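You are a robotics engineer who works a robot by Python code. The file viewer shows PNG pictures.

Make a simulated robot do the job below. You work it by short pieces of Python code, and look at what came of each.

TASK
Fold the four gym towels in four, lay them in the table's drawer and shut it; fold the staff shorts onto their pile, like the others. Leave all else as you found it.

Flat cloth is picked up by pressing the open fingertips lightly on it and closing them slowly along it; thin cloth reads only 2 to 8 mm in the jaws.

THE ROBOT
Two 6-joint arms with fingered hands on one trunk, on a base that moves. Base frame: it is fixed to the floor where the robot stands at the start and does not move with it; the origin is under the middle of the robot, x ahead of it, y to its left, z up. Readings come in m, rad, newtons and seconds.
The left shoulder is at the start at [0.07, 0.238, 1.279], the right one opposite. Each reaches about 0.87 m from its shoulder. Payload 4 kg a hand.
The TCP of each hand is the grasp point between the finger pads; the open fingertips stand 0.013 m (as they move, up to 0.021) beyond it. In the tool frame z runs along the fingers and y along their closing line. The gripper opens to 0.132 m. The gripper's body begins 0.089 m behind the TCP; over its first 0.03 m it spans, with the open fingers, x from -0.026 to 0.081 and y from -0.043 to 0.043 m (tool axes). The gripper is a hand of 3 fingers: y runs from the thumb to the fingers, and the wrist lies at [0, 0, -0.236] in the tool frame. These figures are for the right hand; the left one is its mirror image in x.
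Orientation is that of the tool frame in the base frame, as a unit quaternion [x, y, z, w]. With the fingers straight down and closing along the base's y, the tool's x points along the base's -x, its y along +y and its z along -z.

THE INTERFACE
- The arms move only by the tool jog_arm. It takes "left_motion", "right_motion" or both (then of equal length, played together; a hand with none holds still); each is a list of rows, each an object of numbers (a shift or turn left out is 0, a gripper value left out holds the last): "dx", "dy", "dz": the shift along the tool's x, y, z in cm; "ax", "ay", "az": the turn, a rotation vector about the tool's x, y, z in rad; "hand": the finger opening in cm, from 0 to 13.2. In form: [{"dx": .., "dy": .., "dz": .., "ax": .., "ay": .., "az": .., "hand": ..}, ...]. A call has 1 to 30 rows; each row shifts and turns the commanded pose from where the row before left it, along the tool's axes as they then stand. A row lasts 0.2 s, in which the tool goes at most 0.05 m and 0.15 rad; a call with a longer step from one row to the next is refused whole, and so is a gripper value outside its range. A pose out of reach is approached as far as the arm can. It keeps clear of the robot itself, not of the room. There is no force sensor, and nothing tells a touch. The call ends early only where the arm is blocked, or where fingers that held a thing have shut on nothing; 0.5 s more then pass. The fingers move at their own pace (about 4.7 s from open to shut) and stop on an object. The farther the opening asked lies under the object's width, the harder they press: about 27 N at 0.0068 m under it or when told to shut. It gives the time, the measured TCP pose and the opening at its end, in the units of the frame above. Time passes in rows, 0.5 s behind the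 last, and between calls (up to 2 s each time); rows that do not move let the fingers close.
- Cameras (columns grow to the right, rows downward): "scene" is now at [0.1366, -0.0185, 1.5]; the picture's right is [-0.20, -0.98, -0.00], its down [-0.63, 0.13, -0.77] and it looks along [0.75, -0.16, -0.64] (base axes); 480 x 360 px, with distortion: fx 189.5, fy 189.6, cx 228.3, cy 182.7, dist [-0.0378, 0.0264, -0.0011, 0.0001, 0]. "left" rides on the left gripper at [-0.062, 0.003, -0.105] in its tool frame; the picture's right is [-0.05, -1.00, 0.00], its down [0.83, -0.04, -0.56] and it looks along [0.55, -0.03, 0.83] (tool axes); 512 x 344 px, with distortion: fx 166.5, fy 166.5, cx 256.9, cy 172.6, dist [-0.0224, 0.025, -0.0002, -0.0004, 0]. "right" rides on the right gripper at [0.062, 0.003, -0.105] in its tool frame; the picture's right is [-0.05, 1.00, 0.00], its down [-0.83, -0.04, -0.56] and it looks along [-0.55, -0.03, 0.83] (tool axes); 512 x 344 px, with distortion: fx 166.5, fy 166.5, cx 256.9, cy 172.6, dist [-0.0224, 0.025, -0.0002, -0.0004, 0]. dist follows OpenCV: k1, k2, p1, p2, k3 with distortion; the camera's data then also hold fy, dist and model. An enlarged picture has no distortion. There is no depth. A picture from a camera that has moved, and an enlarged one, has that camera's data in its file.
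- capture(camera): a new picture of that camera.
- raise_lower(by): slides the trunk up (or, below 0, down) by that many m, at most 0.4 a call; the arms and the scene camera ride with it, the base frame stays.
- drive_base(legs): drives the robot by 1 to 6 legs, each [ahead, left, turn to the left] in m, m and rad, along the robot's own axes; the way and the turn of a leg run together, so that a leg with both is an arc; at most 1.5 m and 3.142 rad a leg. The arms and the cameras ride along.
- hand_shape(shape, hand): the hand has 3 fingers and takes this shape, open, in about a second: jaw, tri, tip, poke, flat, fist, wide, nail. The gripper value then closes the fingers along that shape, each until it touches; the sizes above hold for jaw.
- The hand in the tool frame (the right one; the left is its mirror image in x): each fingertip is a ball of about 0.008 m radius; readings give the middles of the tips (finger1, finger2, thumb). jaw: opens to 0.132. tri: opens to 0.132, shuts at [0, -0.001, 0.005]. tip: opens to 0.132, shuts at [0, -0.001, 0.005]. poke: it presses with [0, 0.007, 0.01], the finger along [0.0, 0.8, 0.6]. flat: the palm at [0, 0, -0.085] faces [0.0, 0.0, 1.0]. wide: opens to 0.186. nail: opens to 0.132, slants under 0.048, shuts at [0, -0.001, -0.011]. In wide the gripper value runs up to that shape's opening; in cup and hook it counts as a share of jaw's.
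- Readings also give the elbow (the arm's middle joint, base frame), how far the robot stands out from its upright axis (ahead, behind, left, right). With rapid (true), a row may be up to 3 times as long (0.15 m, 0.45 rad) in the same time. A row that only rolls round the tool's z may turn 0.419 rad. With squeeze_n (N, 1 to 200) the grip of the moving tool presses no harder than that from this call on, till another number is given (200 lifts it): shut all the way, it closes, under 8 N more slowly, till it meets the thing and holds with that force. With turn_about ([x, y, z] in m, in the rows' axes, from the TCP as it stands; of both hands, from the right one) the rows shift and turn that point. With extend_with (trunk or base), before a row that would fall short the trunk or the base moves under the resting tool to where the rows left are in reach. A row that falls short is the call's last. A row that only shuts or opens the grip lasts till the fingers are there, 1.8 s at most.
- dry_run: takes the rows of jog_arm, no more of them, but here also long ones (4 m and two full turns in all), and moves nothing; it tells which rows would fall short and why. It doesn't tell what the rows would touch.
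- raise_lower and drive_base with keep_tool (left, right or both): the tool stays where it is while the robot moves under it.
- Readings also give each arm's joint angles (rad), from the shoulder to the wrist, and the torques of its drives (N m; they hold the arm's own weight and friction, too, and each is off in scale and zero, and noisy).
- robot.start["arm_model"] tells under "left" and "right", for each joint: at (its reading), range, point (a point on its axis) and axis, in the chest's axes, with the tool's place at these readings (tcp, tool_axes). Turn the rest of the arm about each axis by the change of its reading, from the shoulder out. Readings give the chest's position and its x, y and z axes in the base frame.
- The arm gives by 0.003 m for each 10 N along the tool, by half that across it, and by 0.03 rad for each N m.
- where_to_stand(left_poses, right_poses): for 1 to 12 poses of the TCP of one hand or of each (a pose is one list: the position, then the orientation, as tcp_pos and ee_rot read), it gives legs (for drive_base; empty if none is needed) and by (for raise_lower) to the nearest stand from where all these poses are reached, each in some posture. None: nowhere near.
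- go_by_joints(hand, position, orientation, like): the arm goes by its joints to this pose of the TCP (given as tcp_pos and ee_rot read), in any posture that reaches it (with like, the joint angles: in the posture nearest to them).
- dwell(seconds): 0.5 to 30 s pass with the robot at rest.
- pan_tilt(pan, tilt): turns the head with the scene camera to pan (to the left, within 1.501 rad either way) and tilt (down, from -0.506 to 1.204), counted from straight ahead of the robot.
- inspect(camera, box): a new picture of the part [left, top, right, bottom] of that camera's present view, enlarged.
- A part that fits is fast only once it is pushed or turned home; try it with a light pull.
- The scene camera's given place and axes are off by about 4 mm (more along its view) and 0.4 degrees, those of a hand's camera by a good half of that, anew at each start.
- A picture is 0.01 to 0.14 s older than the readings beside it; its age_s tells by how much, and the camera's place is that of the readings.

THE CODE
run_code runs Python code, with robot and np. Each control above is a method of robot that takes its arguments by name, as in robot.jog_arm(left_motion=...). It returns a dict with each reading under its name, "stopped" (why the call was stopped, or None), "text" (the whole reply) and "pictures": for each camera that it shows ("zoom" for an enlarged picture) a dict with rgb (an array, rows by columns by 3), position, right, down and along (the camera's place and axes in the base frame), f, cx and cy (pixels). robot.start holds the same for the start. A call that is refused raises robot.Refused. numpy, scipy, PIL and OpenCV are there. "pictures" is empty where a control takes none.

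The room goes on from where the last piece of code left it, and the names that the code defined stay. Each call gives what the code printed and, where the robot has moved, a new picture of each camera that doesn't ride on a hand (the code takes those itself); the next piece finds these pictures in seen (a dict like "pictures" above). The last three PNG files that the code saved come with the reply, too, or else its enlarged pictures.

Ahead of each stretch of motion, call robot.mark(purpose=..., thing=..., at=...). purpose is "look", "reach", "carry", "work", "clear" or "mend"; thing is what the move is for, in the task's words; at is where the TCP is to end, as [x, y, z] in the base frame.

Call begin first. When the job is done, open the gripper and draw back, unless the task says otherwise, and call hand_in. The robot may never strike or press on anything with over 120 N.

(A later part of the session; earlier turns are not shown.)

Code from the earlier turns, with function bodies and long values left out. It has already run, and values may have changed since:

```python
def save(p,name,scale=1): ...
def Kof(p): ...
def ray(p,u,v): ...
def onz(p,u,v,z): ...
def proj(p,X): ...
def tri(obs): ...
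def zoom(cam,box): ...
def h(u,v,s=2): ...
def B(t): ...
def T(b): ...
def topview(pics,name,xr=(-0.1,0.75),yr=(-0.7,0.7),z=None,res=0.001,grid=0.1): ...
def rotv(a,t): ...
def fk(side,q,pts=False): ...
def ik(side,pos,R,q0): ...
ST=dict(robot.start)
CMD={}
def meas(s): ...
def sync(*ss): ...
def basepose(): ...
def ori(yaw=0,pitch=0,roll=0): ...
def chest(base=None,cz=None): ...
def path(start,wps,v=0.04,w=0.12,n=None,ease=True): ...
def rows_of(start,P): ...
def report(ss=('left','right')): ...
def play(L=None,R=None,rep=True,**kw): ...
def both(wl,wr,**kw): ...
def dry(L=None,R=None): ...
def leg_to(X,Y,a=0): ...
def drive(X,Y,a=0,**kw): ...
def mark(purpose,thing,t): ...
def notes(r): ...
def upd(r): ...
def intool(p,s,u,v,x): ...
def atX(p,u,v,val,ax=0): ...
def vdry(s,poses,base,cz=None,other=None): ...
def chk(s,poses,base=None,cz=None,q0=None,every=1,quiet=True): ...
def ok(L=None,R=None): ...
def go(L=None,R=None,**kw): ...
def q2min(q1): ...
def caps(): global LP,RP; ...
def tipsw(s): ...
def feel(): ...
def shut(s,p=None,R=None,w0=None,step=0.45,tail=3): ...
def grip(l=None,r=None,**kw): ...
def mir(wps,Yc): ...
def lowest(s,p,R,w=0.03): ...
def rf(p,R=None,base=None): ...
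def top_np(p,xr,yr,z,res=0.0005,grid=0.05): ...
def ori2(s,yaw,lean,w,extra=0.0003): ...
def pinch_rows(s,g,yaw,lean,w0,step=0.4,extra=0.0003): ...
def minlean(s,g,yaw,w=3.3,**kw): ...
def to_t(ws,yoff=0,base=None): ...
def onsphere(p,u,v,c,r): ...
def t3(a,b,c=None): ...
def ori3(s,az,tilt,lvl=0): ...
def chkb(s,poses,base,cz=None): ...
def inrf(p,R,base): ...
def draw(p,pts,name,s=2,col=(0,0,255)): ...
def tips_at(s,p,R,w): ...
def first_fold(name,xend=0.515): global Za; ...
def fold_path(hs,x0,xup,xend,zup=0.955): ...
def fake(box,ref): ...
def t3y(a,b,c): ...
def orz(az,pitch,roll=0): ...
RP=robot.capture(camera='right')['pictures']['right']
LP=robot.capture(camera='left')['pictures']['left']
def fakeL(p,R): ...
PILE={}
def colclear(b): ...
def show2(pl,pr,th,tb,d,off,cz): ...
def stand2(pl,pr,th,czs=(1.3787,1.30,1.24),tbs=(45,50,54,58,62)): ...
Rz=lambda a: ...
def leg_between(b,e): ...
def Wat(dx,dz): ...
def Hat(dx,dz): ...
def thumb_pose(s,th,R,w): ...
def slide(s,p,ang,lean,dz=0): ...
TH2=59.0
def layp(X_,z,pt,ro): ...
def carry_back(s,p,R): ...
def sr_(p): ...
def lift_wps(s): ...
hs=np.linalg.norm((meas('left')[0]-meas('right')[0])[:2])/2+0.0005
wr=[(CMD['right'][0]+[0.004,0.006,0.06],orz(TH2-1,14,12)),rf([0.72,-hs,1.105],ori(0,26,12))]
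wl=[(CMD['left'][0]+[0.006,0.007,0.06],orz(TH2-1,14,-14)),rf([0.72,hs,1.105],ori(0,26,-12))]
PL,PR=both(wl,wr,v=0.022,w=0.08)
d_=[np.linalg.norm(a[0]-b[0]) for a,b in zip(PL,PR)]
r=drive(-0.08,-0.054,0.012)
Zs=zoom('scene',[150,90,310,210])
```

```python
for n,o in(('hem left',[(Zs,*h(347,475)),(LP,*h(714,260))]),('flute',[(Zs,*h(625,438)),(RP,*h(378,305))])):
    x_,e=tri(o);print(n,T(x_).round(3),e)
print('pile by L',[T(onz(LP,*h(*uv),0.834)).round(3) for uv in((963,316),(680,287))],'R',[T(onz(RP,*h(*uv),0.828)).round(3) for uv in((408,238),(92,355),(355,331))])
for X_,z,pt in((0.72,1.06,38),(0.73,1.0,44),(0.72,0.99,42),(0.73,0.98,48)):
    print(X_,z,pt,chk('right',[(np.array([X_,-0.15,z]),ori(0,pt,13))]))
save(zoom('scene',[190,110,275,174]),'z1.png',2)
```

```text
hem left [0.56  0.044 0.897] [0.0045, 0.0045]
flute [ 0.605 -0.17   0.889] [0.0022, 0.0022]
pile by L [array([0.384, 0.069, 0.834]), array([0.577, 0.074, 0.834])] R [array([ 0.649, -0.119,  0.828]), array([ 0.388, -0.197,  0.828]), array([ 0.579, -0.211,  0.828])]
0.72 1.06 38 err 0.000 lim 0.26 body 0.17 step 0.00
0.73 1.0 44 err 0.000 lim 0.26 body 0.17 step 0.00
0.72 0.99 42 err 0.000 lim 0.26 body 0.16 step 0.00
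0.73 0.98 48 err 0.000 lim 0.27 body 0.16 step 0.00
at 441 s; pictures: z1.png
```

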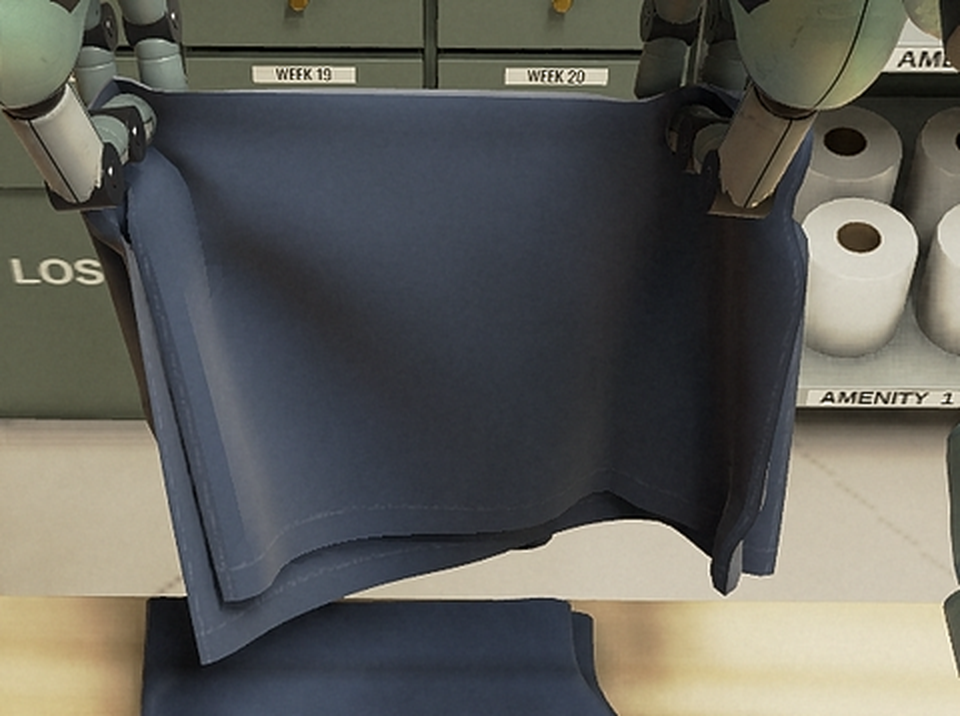

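```python
YC=-0.050;hs=0.0975
def pair(X_,z,az,pt,ro,dy=0):
    return (np.array([X_,YC+dy+hs,z]),orz(-az,pt,-ro)),(np.array([X_+0.002,YC+dy-hs,z]),orz(az,pt,ro))
K=[pair(0.69,1.10,10,31,5),pair(0.735,1.075,20,38,0)]
PL,PR=both([k[0] for k in K],[k[1] for k in K],v=0.02,w=0.08)
print(len(PL),chk('left',PL),chk('right',PR))
def camgap(a,b): return np.linalg.norm((a[0]+a[1]@np.array([-0.081,0,-0.105]))-(b[0]+b[1]@np.array([0.081,0,-0.105])))
print(min(camgap(a,b) for a,b in zip(PL,PR)))
go(PL,PR)
caps()
Zs=zoom('scene',[190,105,275,169]);save(Zs,'z1.png',2)
```

```text
7 err 0.000 lim 0.20 body 0.09 step 0.12 err 0.000 lim 0.20 body 0.10 step 0.12
0.0746943916110959
left pos [0.7364 0.047  1.0744] err mm [ 1.4 -0.5 -0.6] rot [-0.003  0.003 -0.001] w 0.006 q [ 1.06 -0.16  0.61  0.09 -1.02 -0.27]
right pos [ 0.7383 -0.1464  1.0746] err mm [ 1.3  1.1 -0.4] rot [ 0.002  0.003 -0.002] w 0.0103 q [ 1.04 -0.15  0.64  0.08 -1.04 -0.25]
base [-0.0782 -0.0528  0.0095] chest z 1.3909 t 443.2
at 444 s; pictures: scene, l.png, r.png, z1.png
```

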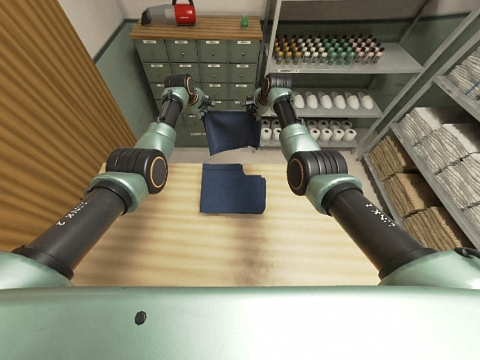

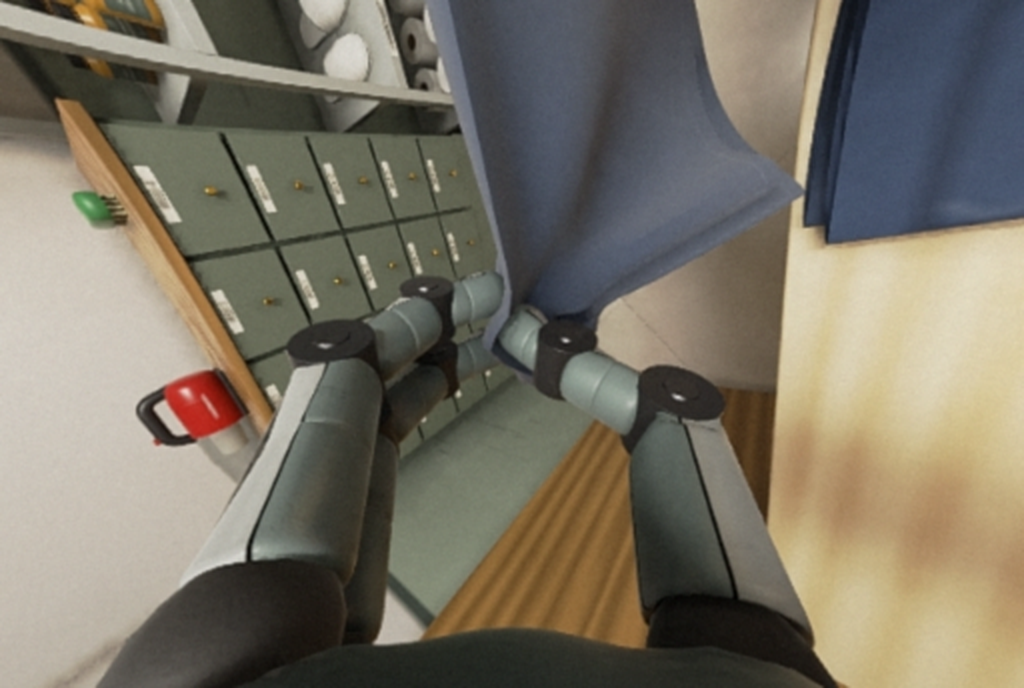

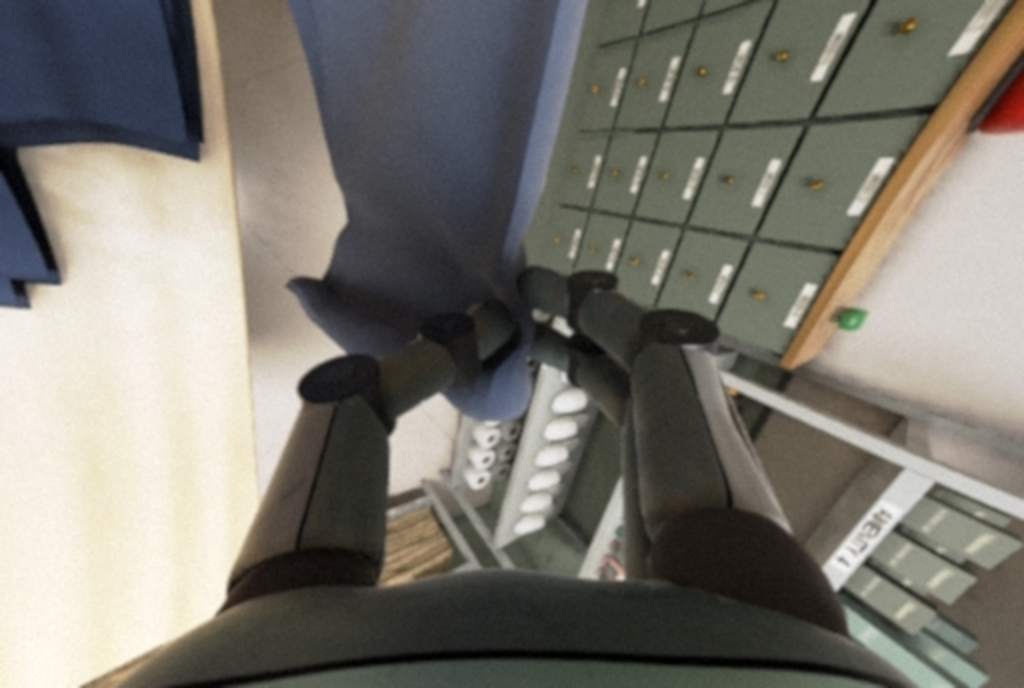

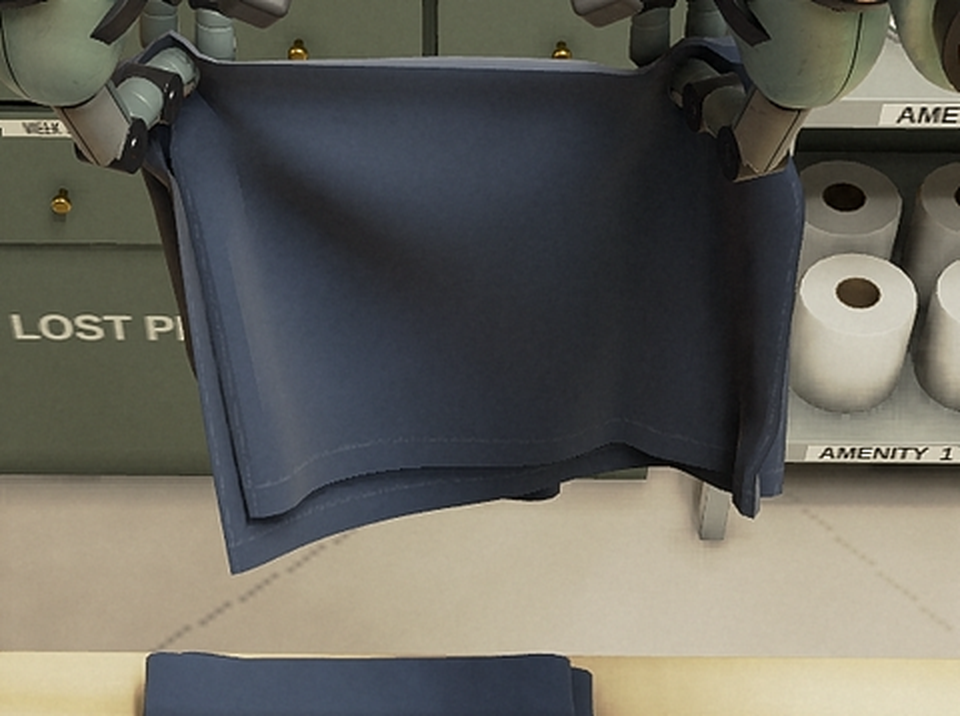

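```python
for n,o in(('hem left',[(Zs,*h(232,574)),(LP,*h(804,192))]),('flute',[(Zs,*h(750,517)),(RP,*h(288,285))])):
    x_,e=tri(o);print(n,T(x_).round(3),e)
print('table edge',T(onz(LP,*h(790,250),0.804)).round(3),T(onz(RP,*h(238,220),0.799)).round(3))
KK=[(0.745,0.93,20,46,0),(0.70,0.905,20,46,0),(0.62,0.90,21,45,2),(0.52,0.885,24,45,5),(0.41,0.858,27,46,8)]
for cz in(1.39,1.32,1.28):
    print(cz,[chk('right',[pair(*k)[1]],cz=cz)[4:-10] for k in KK])
print([lowest('right',*pair(*k)[1],0.011) for k in KK])
```

```text
hem left [0.66 0.04 0.87] [0.0042, 0.0042]
flute [ 0.693 -0.189  0.874] [0.0022, 0.0022]
table edge [0.667 0.084 0.804] [ 0.671 -0.161  0.799]
1.39 ['0.025 lim 0.15 body 0.22', '0.000 lim 0.28 body 0.18', '0.000 lim 0.26 body 0.05', '0.000 lim 0.27 body 0.03', '0.000 lim 0.29 body 0.05']
1.32 ['0.000 lim 0.28 body 0.22', '0.000 lim 0.26 body 0.12', '0.000 lim 0.24 body 0.03', '0.000 lim 0.24 body -0.00', '0.000 lim 0.26 body 0.02']
1.28 ['0.000 lim 0.27 body 0.19', '0.000 lim 0.25 body 0.11', '0.000 lim 0.23 body 0.02', '0.000 lim 0.22 body -0.02', '0.000 lim 0.24 body -0.00']
[(np.float64(0.9069), 5), (np.float64(0.8819), 5), (np.float64(0.8773), 6), (np.float64(0.8622), 6), (np.float64(0.8346), 6)]
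at 444 s; pictures: none, as the robot has not moved
```

```python
b1=basepose()+[0.043,0,0]
KK=[(0.775,1.01,20,42,0),(0.748,0.935,20,46,0),(0.705,0.888,20,46,1),(0.655,0.876,20,45,3)]
print([chkb('right',[pair(*k)[1]],b1)[4:-10] for k in KK],[chkb('left',[pair(*k)[0]],b1)[4:-10] for k in KK])
r=drive(*b1);print(r.get('stopped'));report()
K=[pair(*k) for k in KK]
PL,PR=both([k[0] for k in K],[k[1] for k in K],v=0.02,w=0.08)
print(len(PL),chk('left',PL),chk('right',PR))
mark('carry','staff shorts',[0.41,-0.148,0.858])
go(PL,PR)
caps()
Zs=zoom('scene',[170,130,295,224]);save(Zs,'z1.png',2)
```

```text
['0.000 lim 0.27 body 0.21', '0.000 lim 0.27 body 0.17', '0.000 lim 0.27 body 0.12', '0.000 lim 0.27 body 0.06'] ['0.000 lim 0.26 body 0.20', '0.000 lim 0.26 body 0.17', '0.000 lim 0.26 body 0.11', '0.000 lim 0.26 body 0.05']
base [-0.0346 -0.0547  0.0145]
None
left pos [0.7821 0.0472 1.0723] err mm [0. 0. 0.] rot [0. 0. 0.] w 0.006 q [ 1.06 -0.16  0.6   0.09 -1.02 -0.27]
right pos [ 0.7838 -0.1463  1.0721] err mm [0. 0. 0.] rot [0. 0. 0.] w 0.0095 q [ 1.04 -0.15  0.64  0.08 -1.04 -0.25]
base [-0.0346 -0.0547  0.0145] chest z 1.3909 t 448.0
16 err 0.000 lim 0.24 body 0.04 step 0.10 err 0.000 lim 0.26 body 0.05 step 0.10
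left pos [0.6524 0.0469 0.8779] err mm [-2.6 -0.6  1.9] rot [ 0.002 -0.007  0.001] w 0.006 q [ 0.41 -0.15  1.03  0.24 -0.73 -0.5 ]
right pos [ 0.6537 -0.1471  0.8772] err mm [-3.3  0.4  1.2] rot [-0.001 -0.008 -0.003] w 0.0085 q [ 0.4  -0.14  1.05  0.23 -0.72 -0.47]
base [-0.0347 -0.0547  0.0145] chest z 1.3909 t 452.0
at 453 s; pictures: scene, l.png, r.png, z1.png
```

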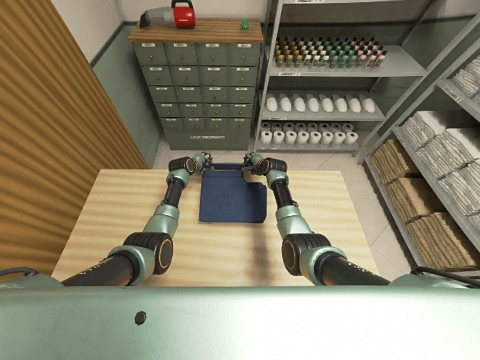

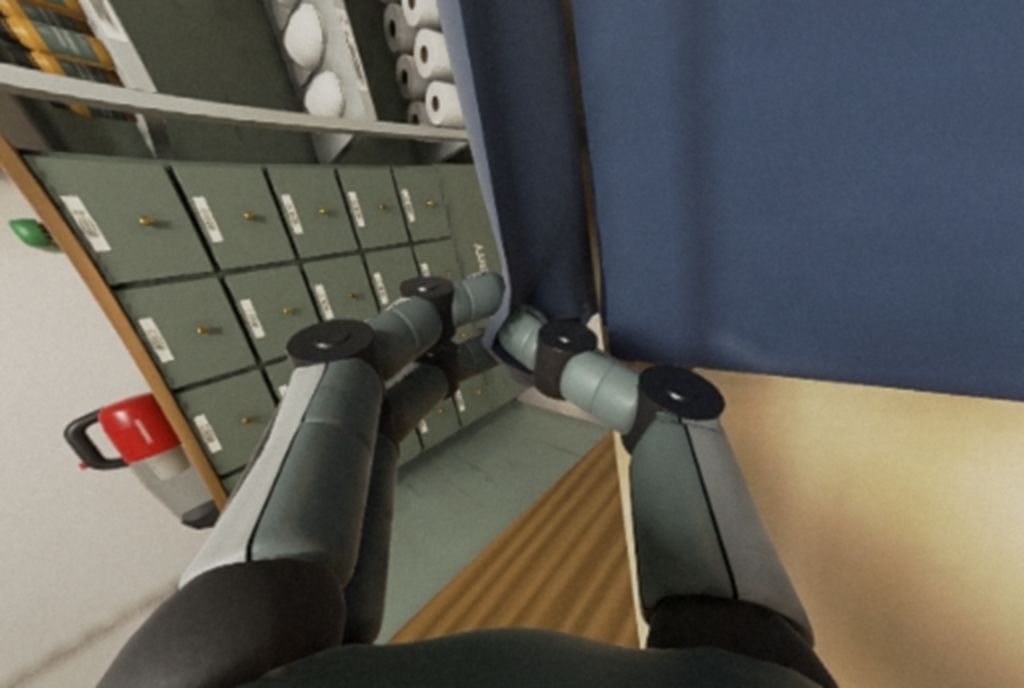

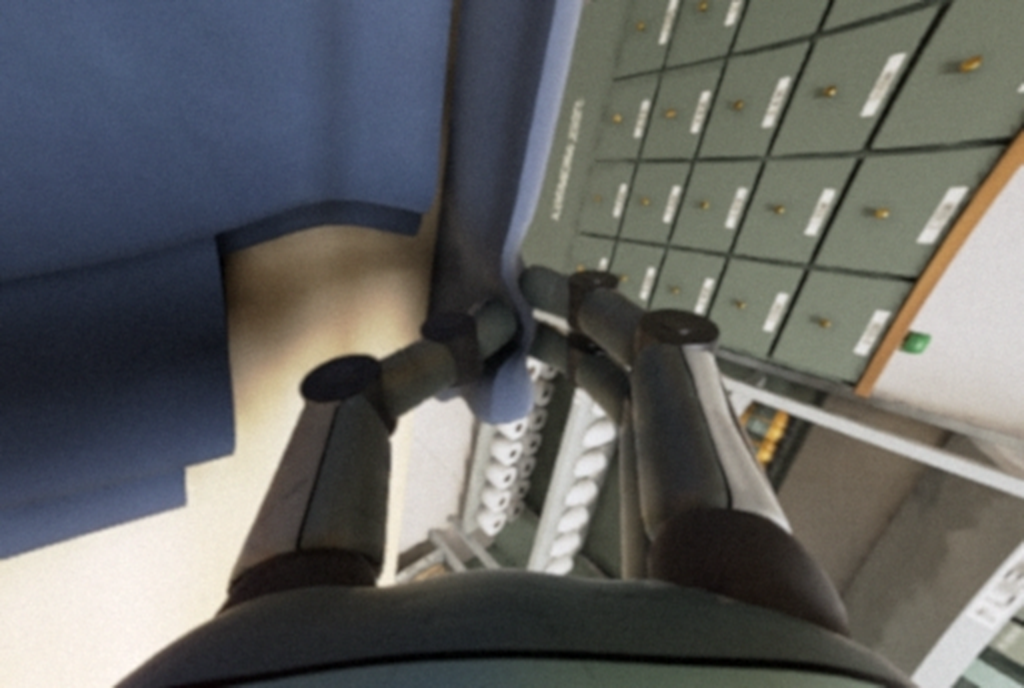

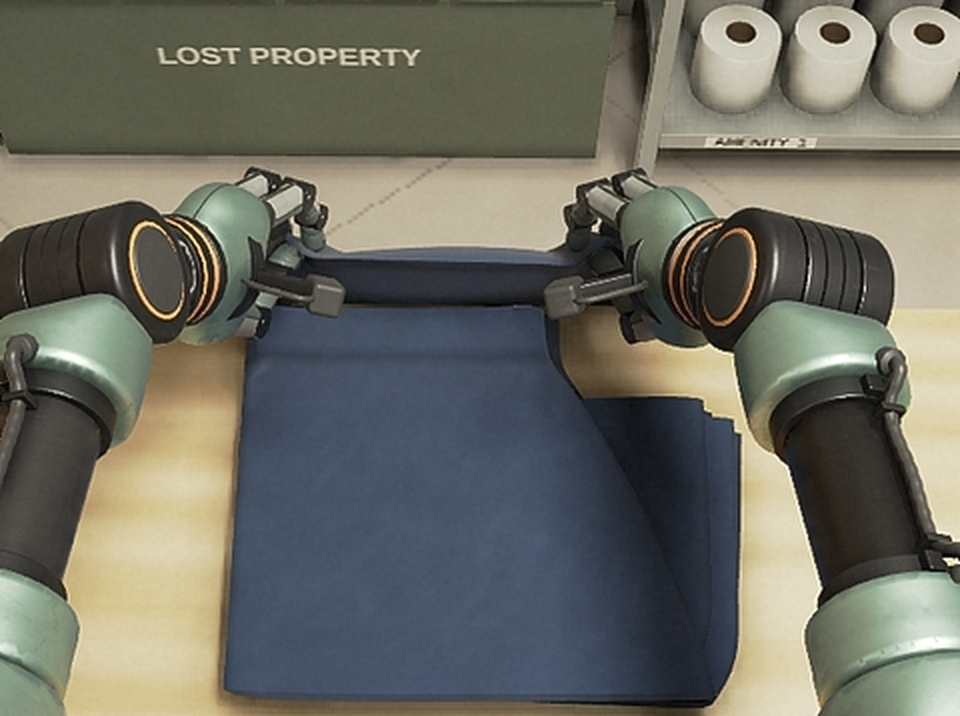

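```python
b1=basepose()+[-0.125,0,0]
r=drive(*b1);print(r.get('stopped'));report()
caps()
Zs=zoom('scene',[170,125,295,219]);save(Zs,'z1.png',2)
print('pile near edge predicted at', (proj(Zs,[B(PILE['fold L']),B(PILE['fold R'])])+.5)*2)
```

```text
base [-0.1572 -0.0533  0.0115]
None
left pos [0.5278 0.0471 0.8787] err mm [0. 0. 0.] rot [0. 0. 0.] w 0.006 q [ 0.41 -0.15  1.03  0.24 -0.72 -0.5 ]
right pos [ 0.5292 -0.1472  0.878 ] err mm [0. 0. 0.] rot [0. 0. 0.] w 0.0085 q [ 0.4  -0.14  1.05  0.23 -0.72 -0.47]
base [-0.1572 -0.0533  0.0115] chest z 1.391 t 455.6
pile near edge predicted at [[239.7377 529.5615]
 [694.69   533.5824]]
at 457 s; pictures: scene, l.png, r.png, z1.png
```

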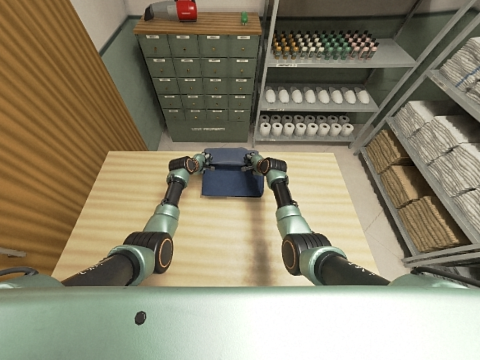

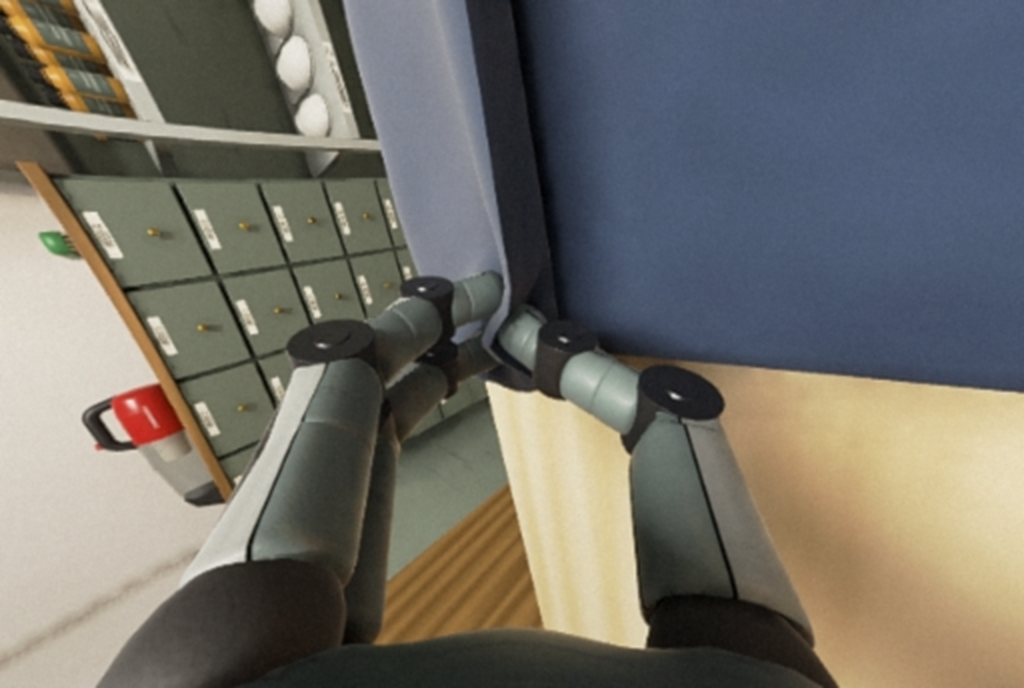

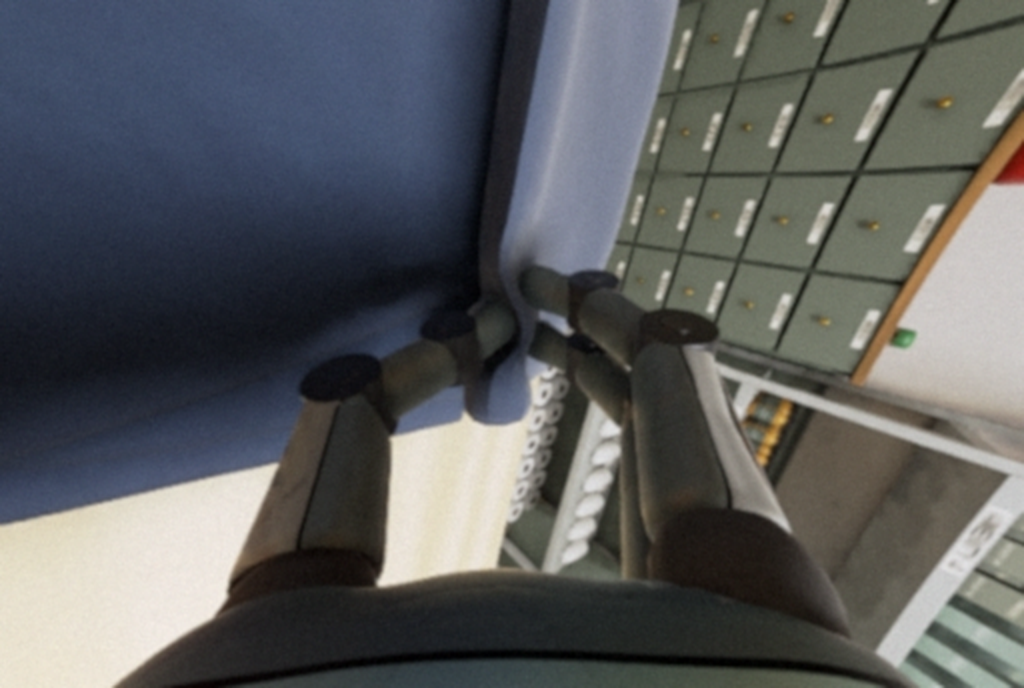

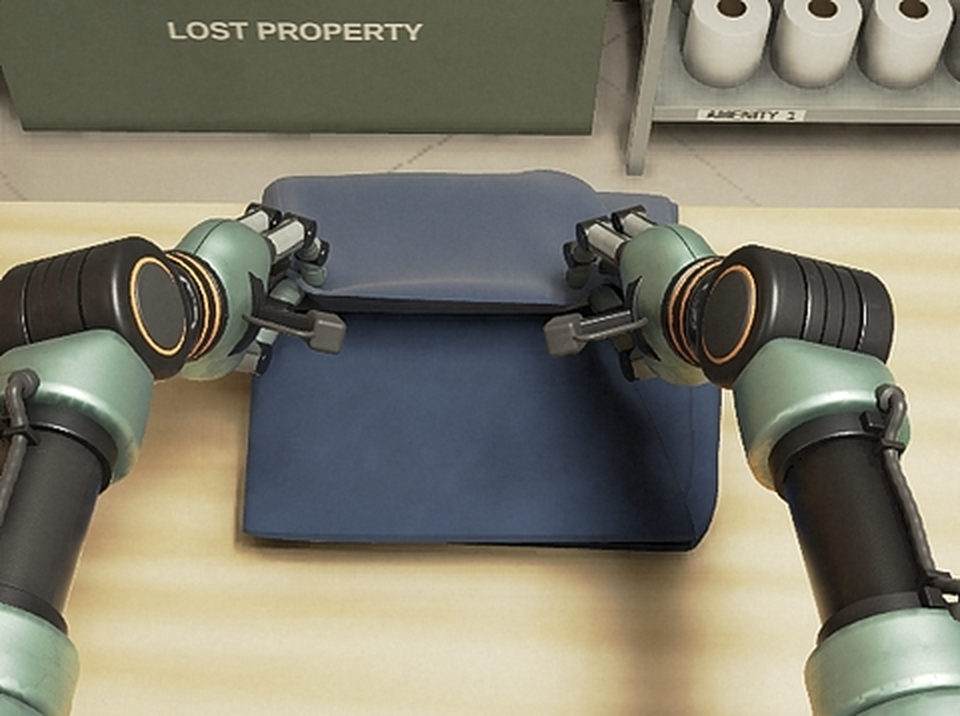

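```python
KK=[(0.46,0.868,15,45,11,-0.003),(0.398,0.853,10,46,17,-0.006)]
K=[pair(*k) for k in KK]
PL,PR=both([k[0] for k in K],[k[1] for k in K],v=0.018,w=0.06)
print(len(PL),chk('left',PL),chk('right',PR),[lowest('left',p,R,0.008)[0] for p,R,w in PL])
go(PL,PR)
caps()
Zs=zoom('scene',[170,125,295,219]);save(Zs,'z1.png',2)
```

```text
9 err 0.000 lim 0.25 body 0.02 step 0.08 err 0.000 lim 0.27 body 0.04 step 0.07 [np.float64(0.8559), np.float64(0.8536), np.float64(0.8509), np.float64(0.8479), np.float64(0.8445), np.float64(0.8406), np.float64(0.8363), np.float64(0.8318), np.float64(0.83)]
left pos [0.3999 0.0408 0.8552] err mm [ 1.9 -0.7  2.2] rot [-0.002 -0.005  0.002] w 0.0057 q [ 0.   -0.14  1.47  0.46 -0.8  -0.57]
right pos [ 0.4013 -0.1534  0.8541] err mm [1.3 0.1 1.1] rot [ 0.001 -0.001  0.001] w 0.0085 q [-0.   -0.09  1.48  0.49 -0.8  -0.55]
base [-0.1571 -0.0533  0.0115] chest z 1.391 t 459.4
at 460 s; pictures: scene, l.png, r.png, z1.png
```

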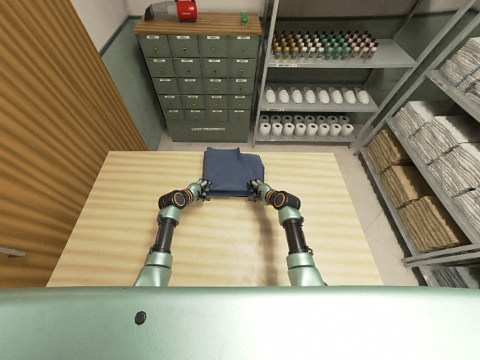

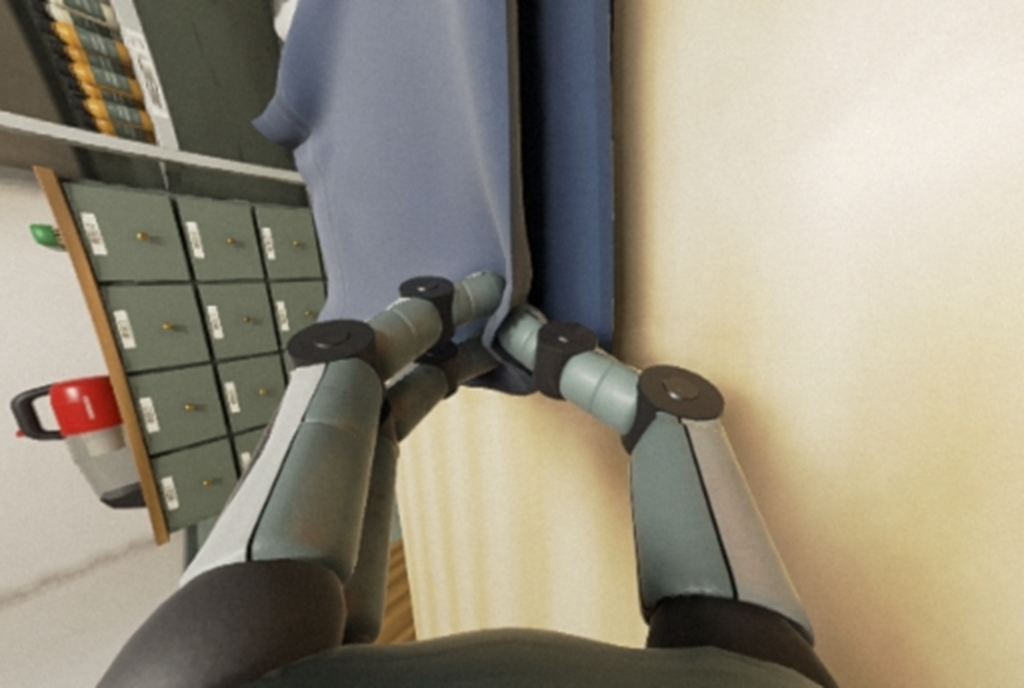

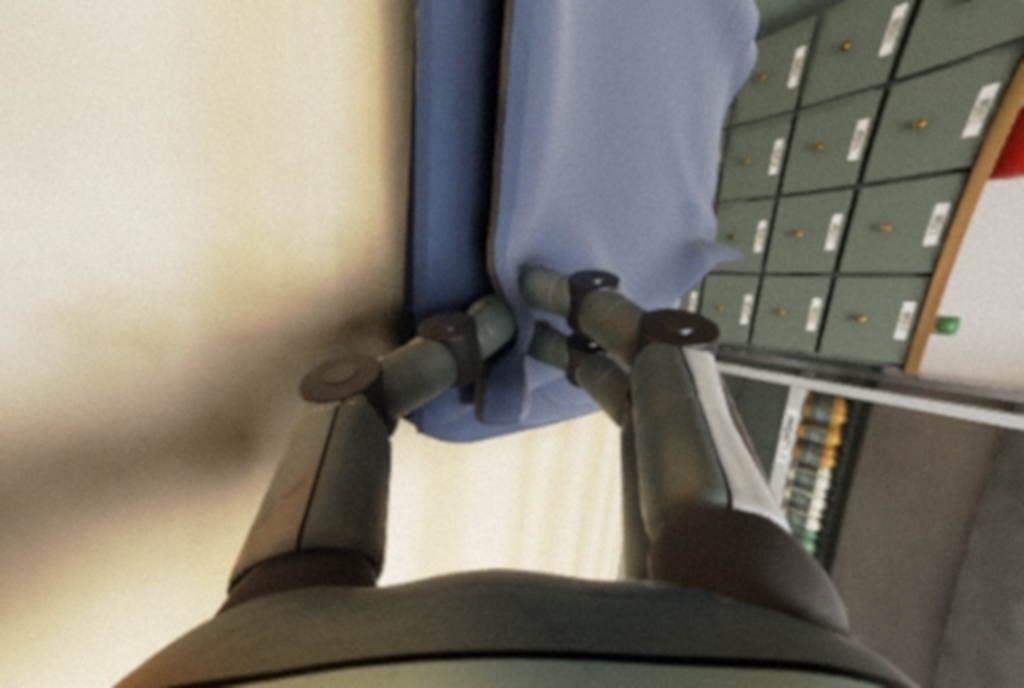

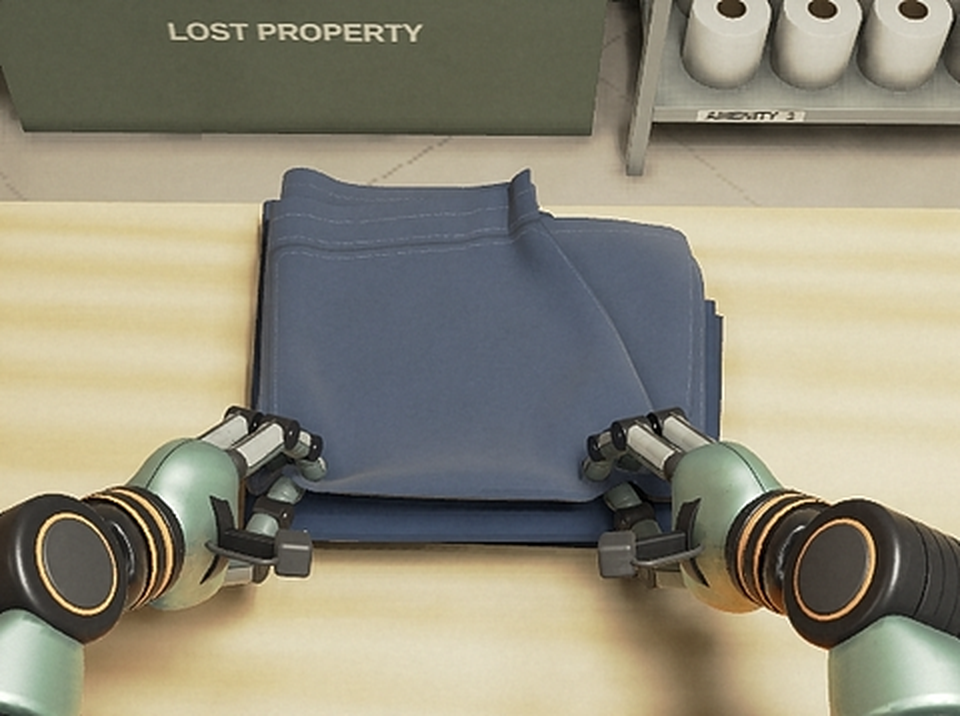

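```python
mark('clear','staff shorts',[0.27,-0.22,0.93])
K0=pair(0.394,0.857,10,46,17,-0.006)
PL=[[K0[0][0],K0[0][1],2.5]];PR=[[K0[1][0],K0[1][1],2.5]]
go(PL*4,PR*4)
print(ST['left_gripper_width'],ST['right_gripper_width'])
def spread(k,d,w): a,b=pair(*k);return (a[0]+[0,d,0],a[1],w),(b[0]-[0,d,0],b[1],w)
K=[spread((0.36,0.864,10,46,17,-0.006),0.012,2.8),spread((0.32,0.89,8,42,14,-0.005),0.04,4.5),spread((0.28,0.93,4,36,9,-0.004),0.10,6.5)]
PL,PR=both([k[0] for k in K],[k[1] for k in K],v=0.022,w=0.08)
print(len(PL),chk('left',PL),chk('right',PR))
go(PL,PR)
caps()
Zs=zoom('scene',[185,135,280,206]);save(Zs,'z1.png',2)
```

```text
left pos [0.3938 0.0415 0.8581] err mm [-0.2 -0.   1.1] rot [-0.001  0.001  0.   ] w 0.0255 q [-0.02 -0.14  1.5   0.46 -0.82 -0.56]
right pos [ 0.396  -0.1539  0.8571] err mm [ 0.  -0.4  0.1] rot [0.003 0.    0.004] w 0.0255 q [-0.02 -0.09  1.51  0.49 -0.81 -0.55]
base [-0.1571 -0.0533  0.0115] chest z 1.391 t 461.6
0.0255 0.0255
10 err 0.000 lim 0.27 body 0.02 step 0.09 err 0.000 lim 0.31 body 0.07 step 0.09
left pos [0.2796 0.1434 0.931 ] err mm [-0.4 -0.1  1. ] rot [-0.003  0.003  0.002] w 0.064 q [-0.33  0.01  2.13  0.23 -1.19 -0.14]
right pos [ 0.283  -0.2522  0.9309] err mm [ 1.  -0.7  0.9] rot [-0.002 -0.001  0.002] w 0.0638 q [-0.34  0.06  2.14  0.25 -1.17 -0.09]
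base [-0.1571 -0.0533  0.0115] chest z 1.3909 t 464.0
at 464 s; pictures: scene, l.png, r.png, z1.png
```

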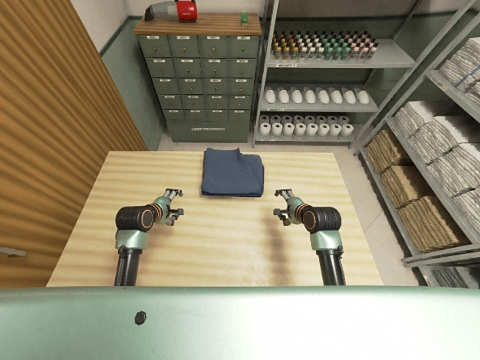

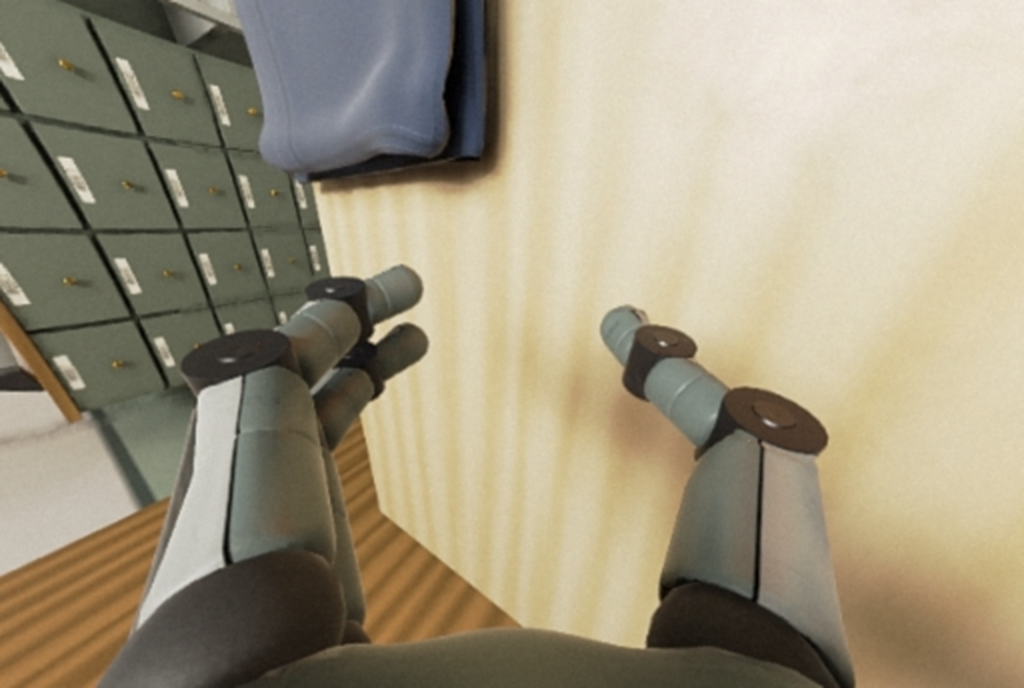

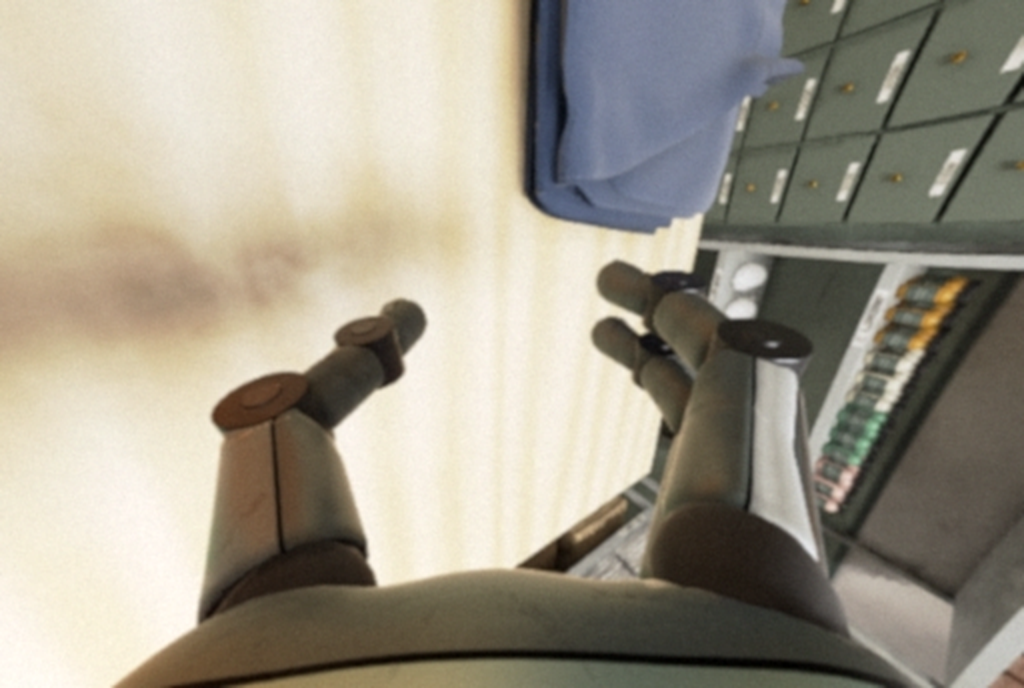

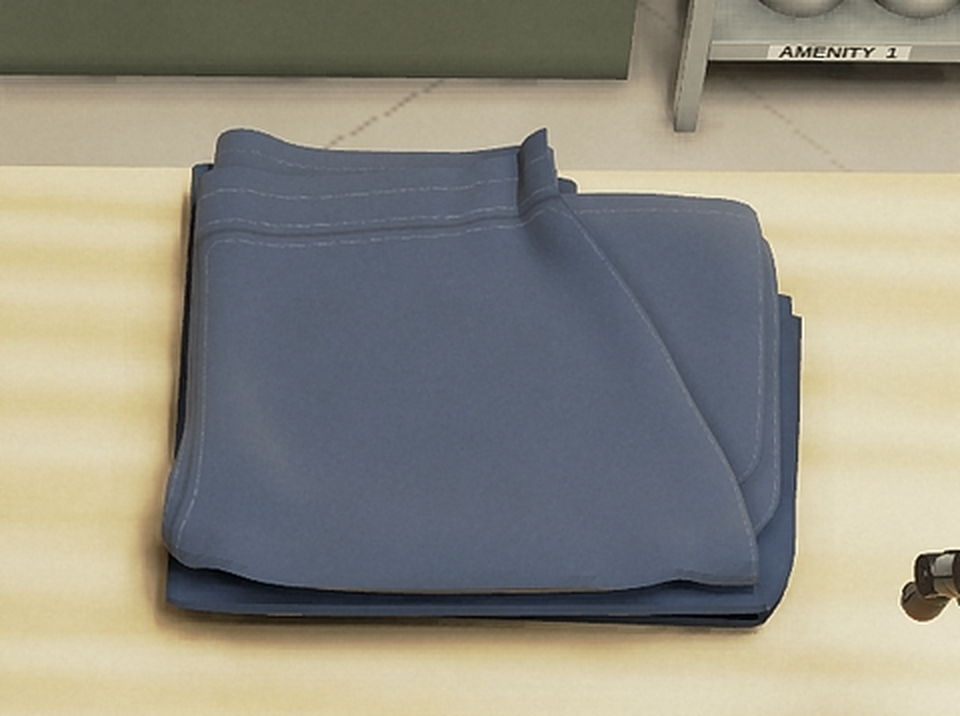

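```python
x_,e=tri([(Zs,*h(545,128)),(RP,*h(802,66))]);print('pleat tip',T(x_).round(3),e)
x_,e=tri([(Zs,*h(757,582)),(RP,*h(558,181))]);print('fold right',T(x_).round(3),e)
x_,e=tri([(Zs,*h(235,128)),(LP,*h(260,150))]);print('waist left',T(x_).round(3),e)
x_,e=tri([(Zs,*h(168,603)),(LP,*h(482,158))]);print('pile near left',T(x_).round(3),e,PILE['fold L'])
topview(Zs,'t.png',(0.33,0.72),(-0.28,0.14),z=0.843,res=0.0005,grid=0.05)
save(zoom('right',[330,0,430,130]),'z2.png',2)
save(zoom('scene',[225,143,252,165]),'z3.png',2)
```

```text
pleat tip [ 0.635 -0.098  0.871] [0.0009, 0.0009]
fold right [ 0.398 -0.194  0.824] [0.0004, 0.0004]
waist left [0.637 0.054 0.864] [0.0058, 0.0058]
pile near left [0.376 0.073 0.835] [0.0025, 0.0025] [0.3838 0.0791 0.831 ]
at 464 s; pictures: t.png, z2.png, z3.png
```

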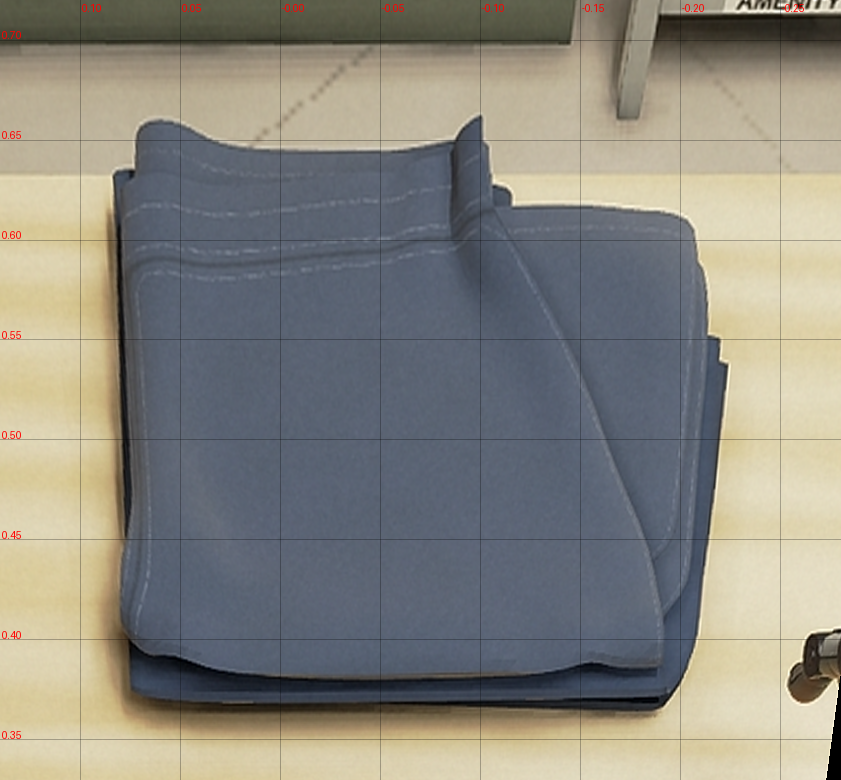

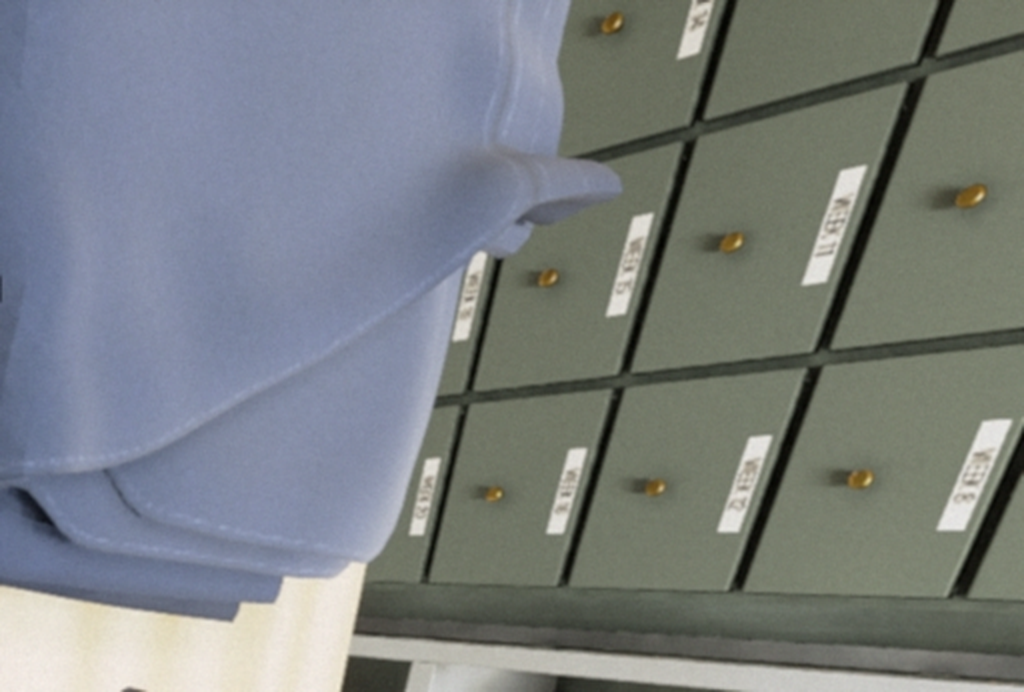

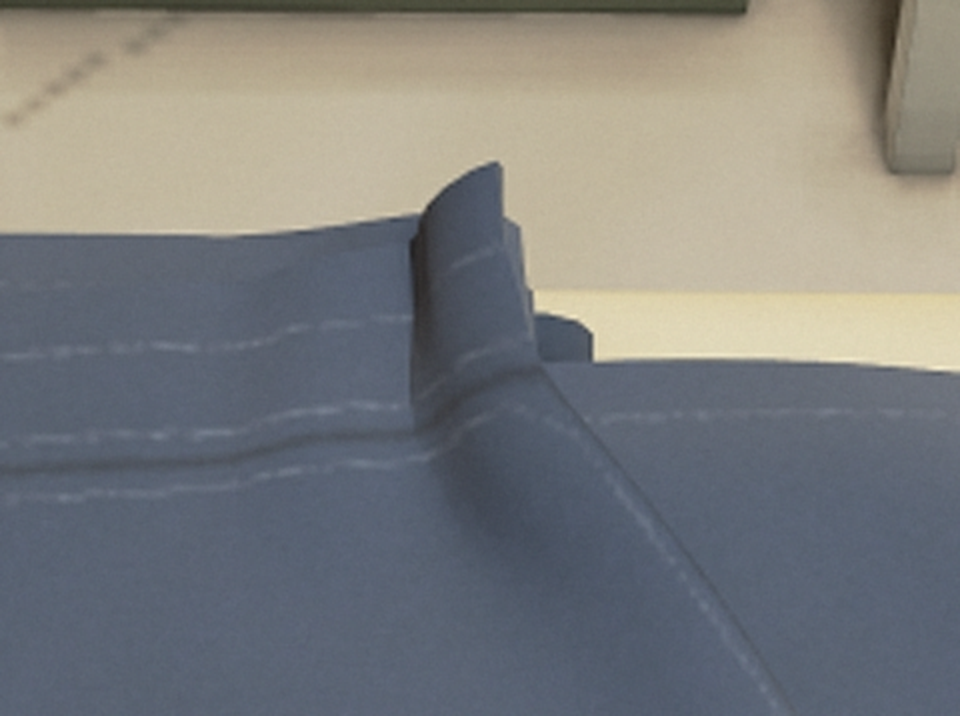

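```python
mark('clear','staff shorts',[-0.04,-0.25,0.93])
r=drive(-0.48,-0.053,0.0115);print(r.get('stopped'));report()
SP=robot.capture(camera='scene')['pictures']['scene'];save(SP,'s.png',2)
Zd=zoom('scene',[225,190,385,260]);save(Zd,'z1.png',2)
S0_=robot.start['pictures']['scene']
print('handle at start',[T(onz(S0_,*h(*uv),0.70)).round(3) for uv in((506,469),(560,472))])
print('predicted now',(proj(Zd,[B([-0.033,y,0.70]) for y in(-0.22,-0.35)])+.5)*2)
```

```text
base [-0.4829 -0.0506  0.0065]
None
left pos [-0.0444  0.1439  0.9311] err mm [0. 0. 0.] rot [0. 0. 0.] w 0.064 q [-0.33  0.01  2.13  0.23 -1.19 -0.14]
right pos [-0.0418 -0.2514  0.9311] err mm [0. 0. 0.] rot [0. 0. 0.] w 0.0638 q [-0.34  0.06  2.14  0.25 -1.17 -0.09]
base [-0.4829 -0.0506  0.0065] chest z 1.391 t 466.7
handle at start [array([-0.028, -0.213,  0.7  ]), array([-0.029, -0.346,  0.7  ])]
predicted now [[229.9045 352.8369]
 [387.6831 354.2554]]
at 467 s; pictures: scene, s.png, z1.png
```

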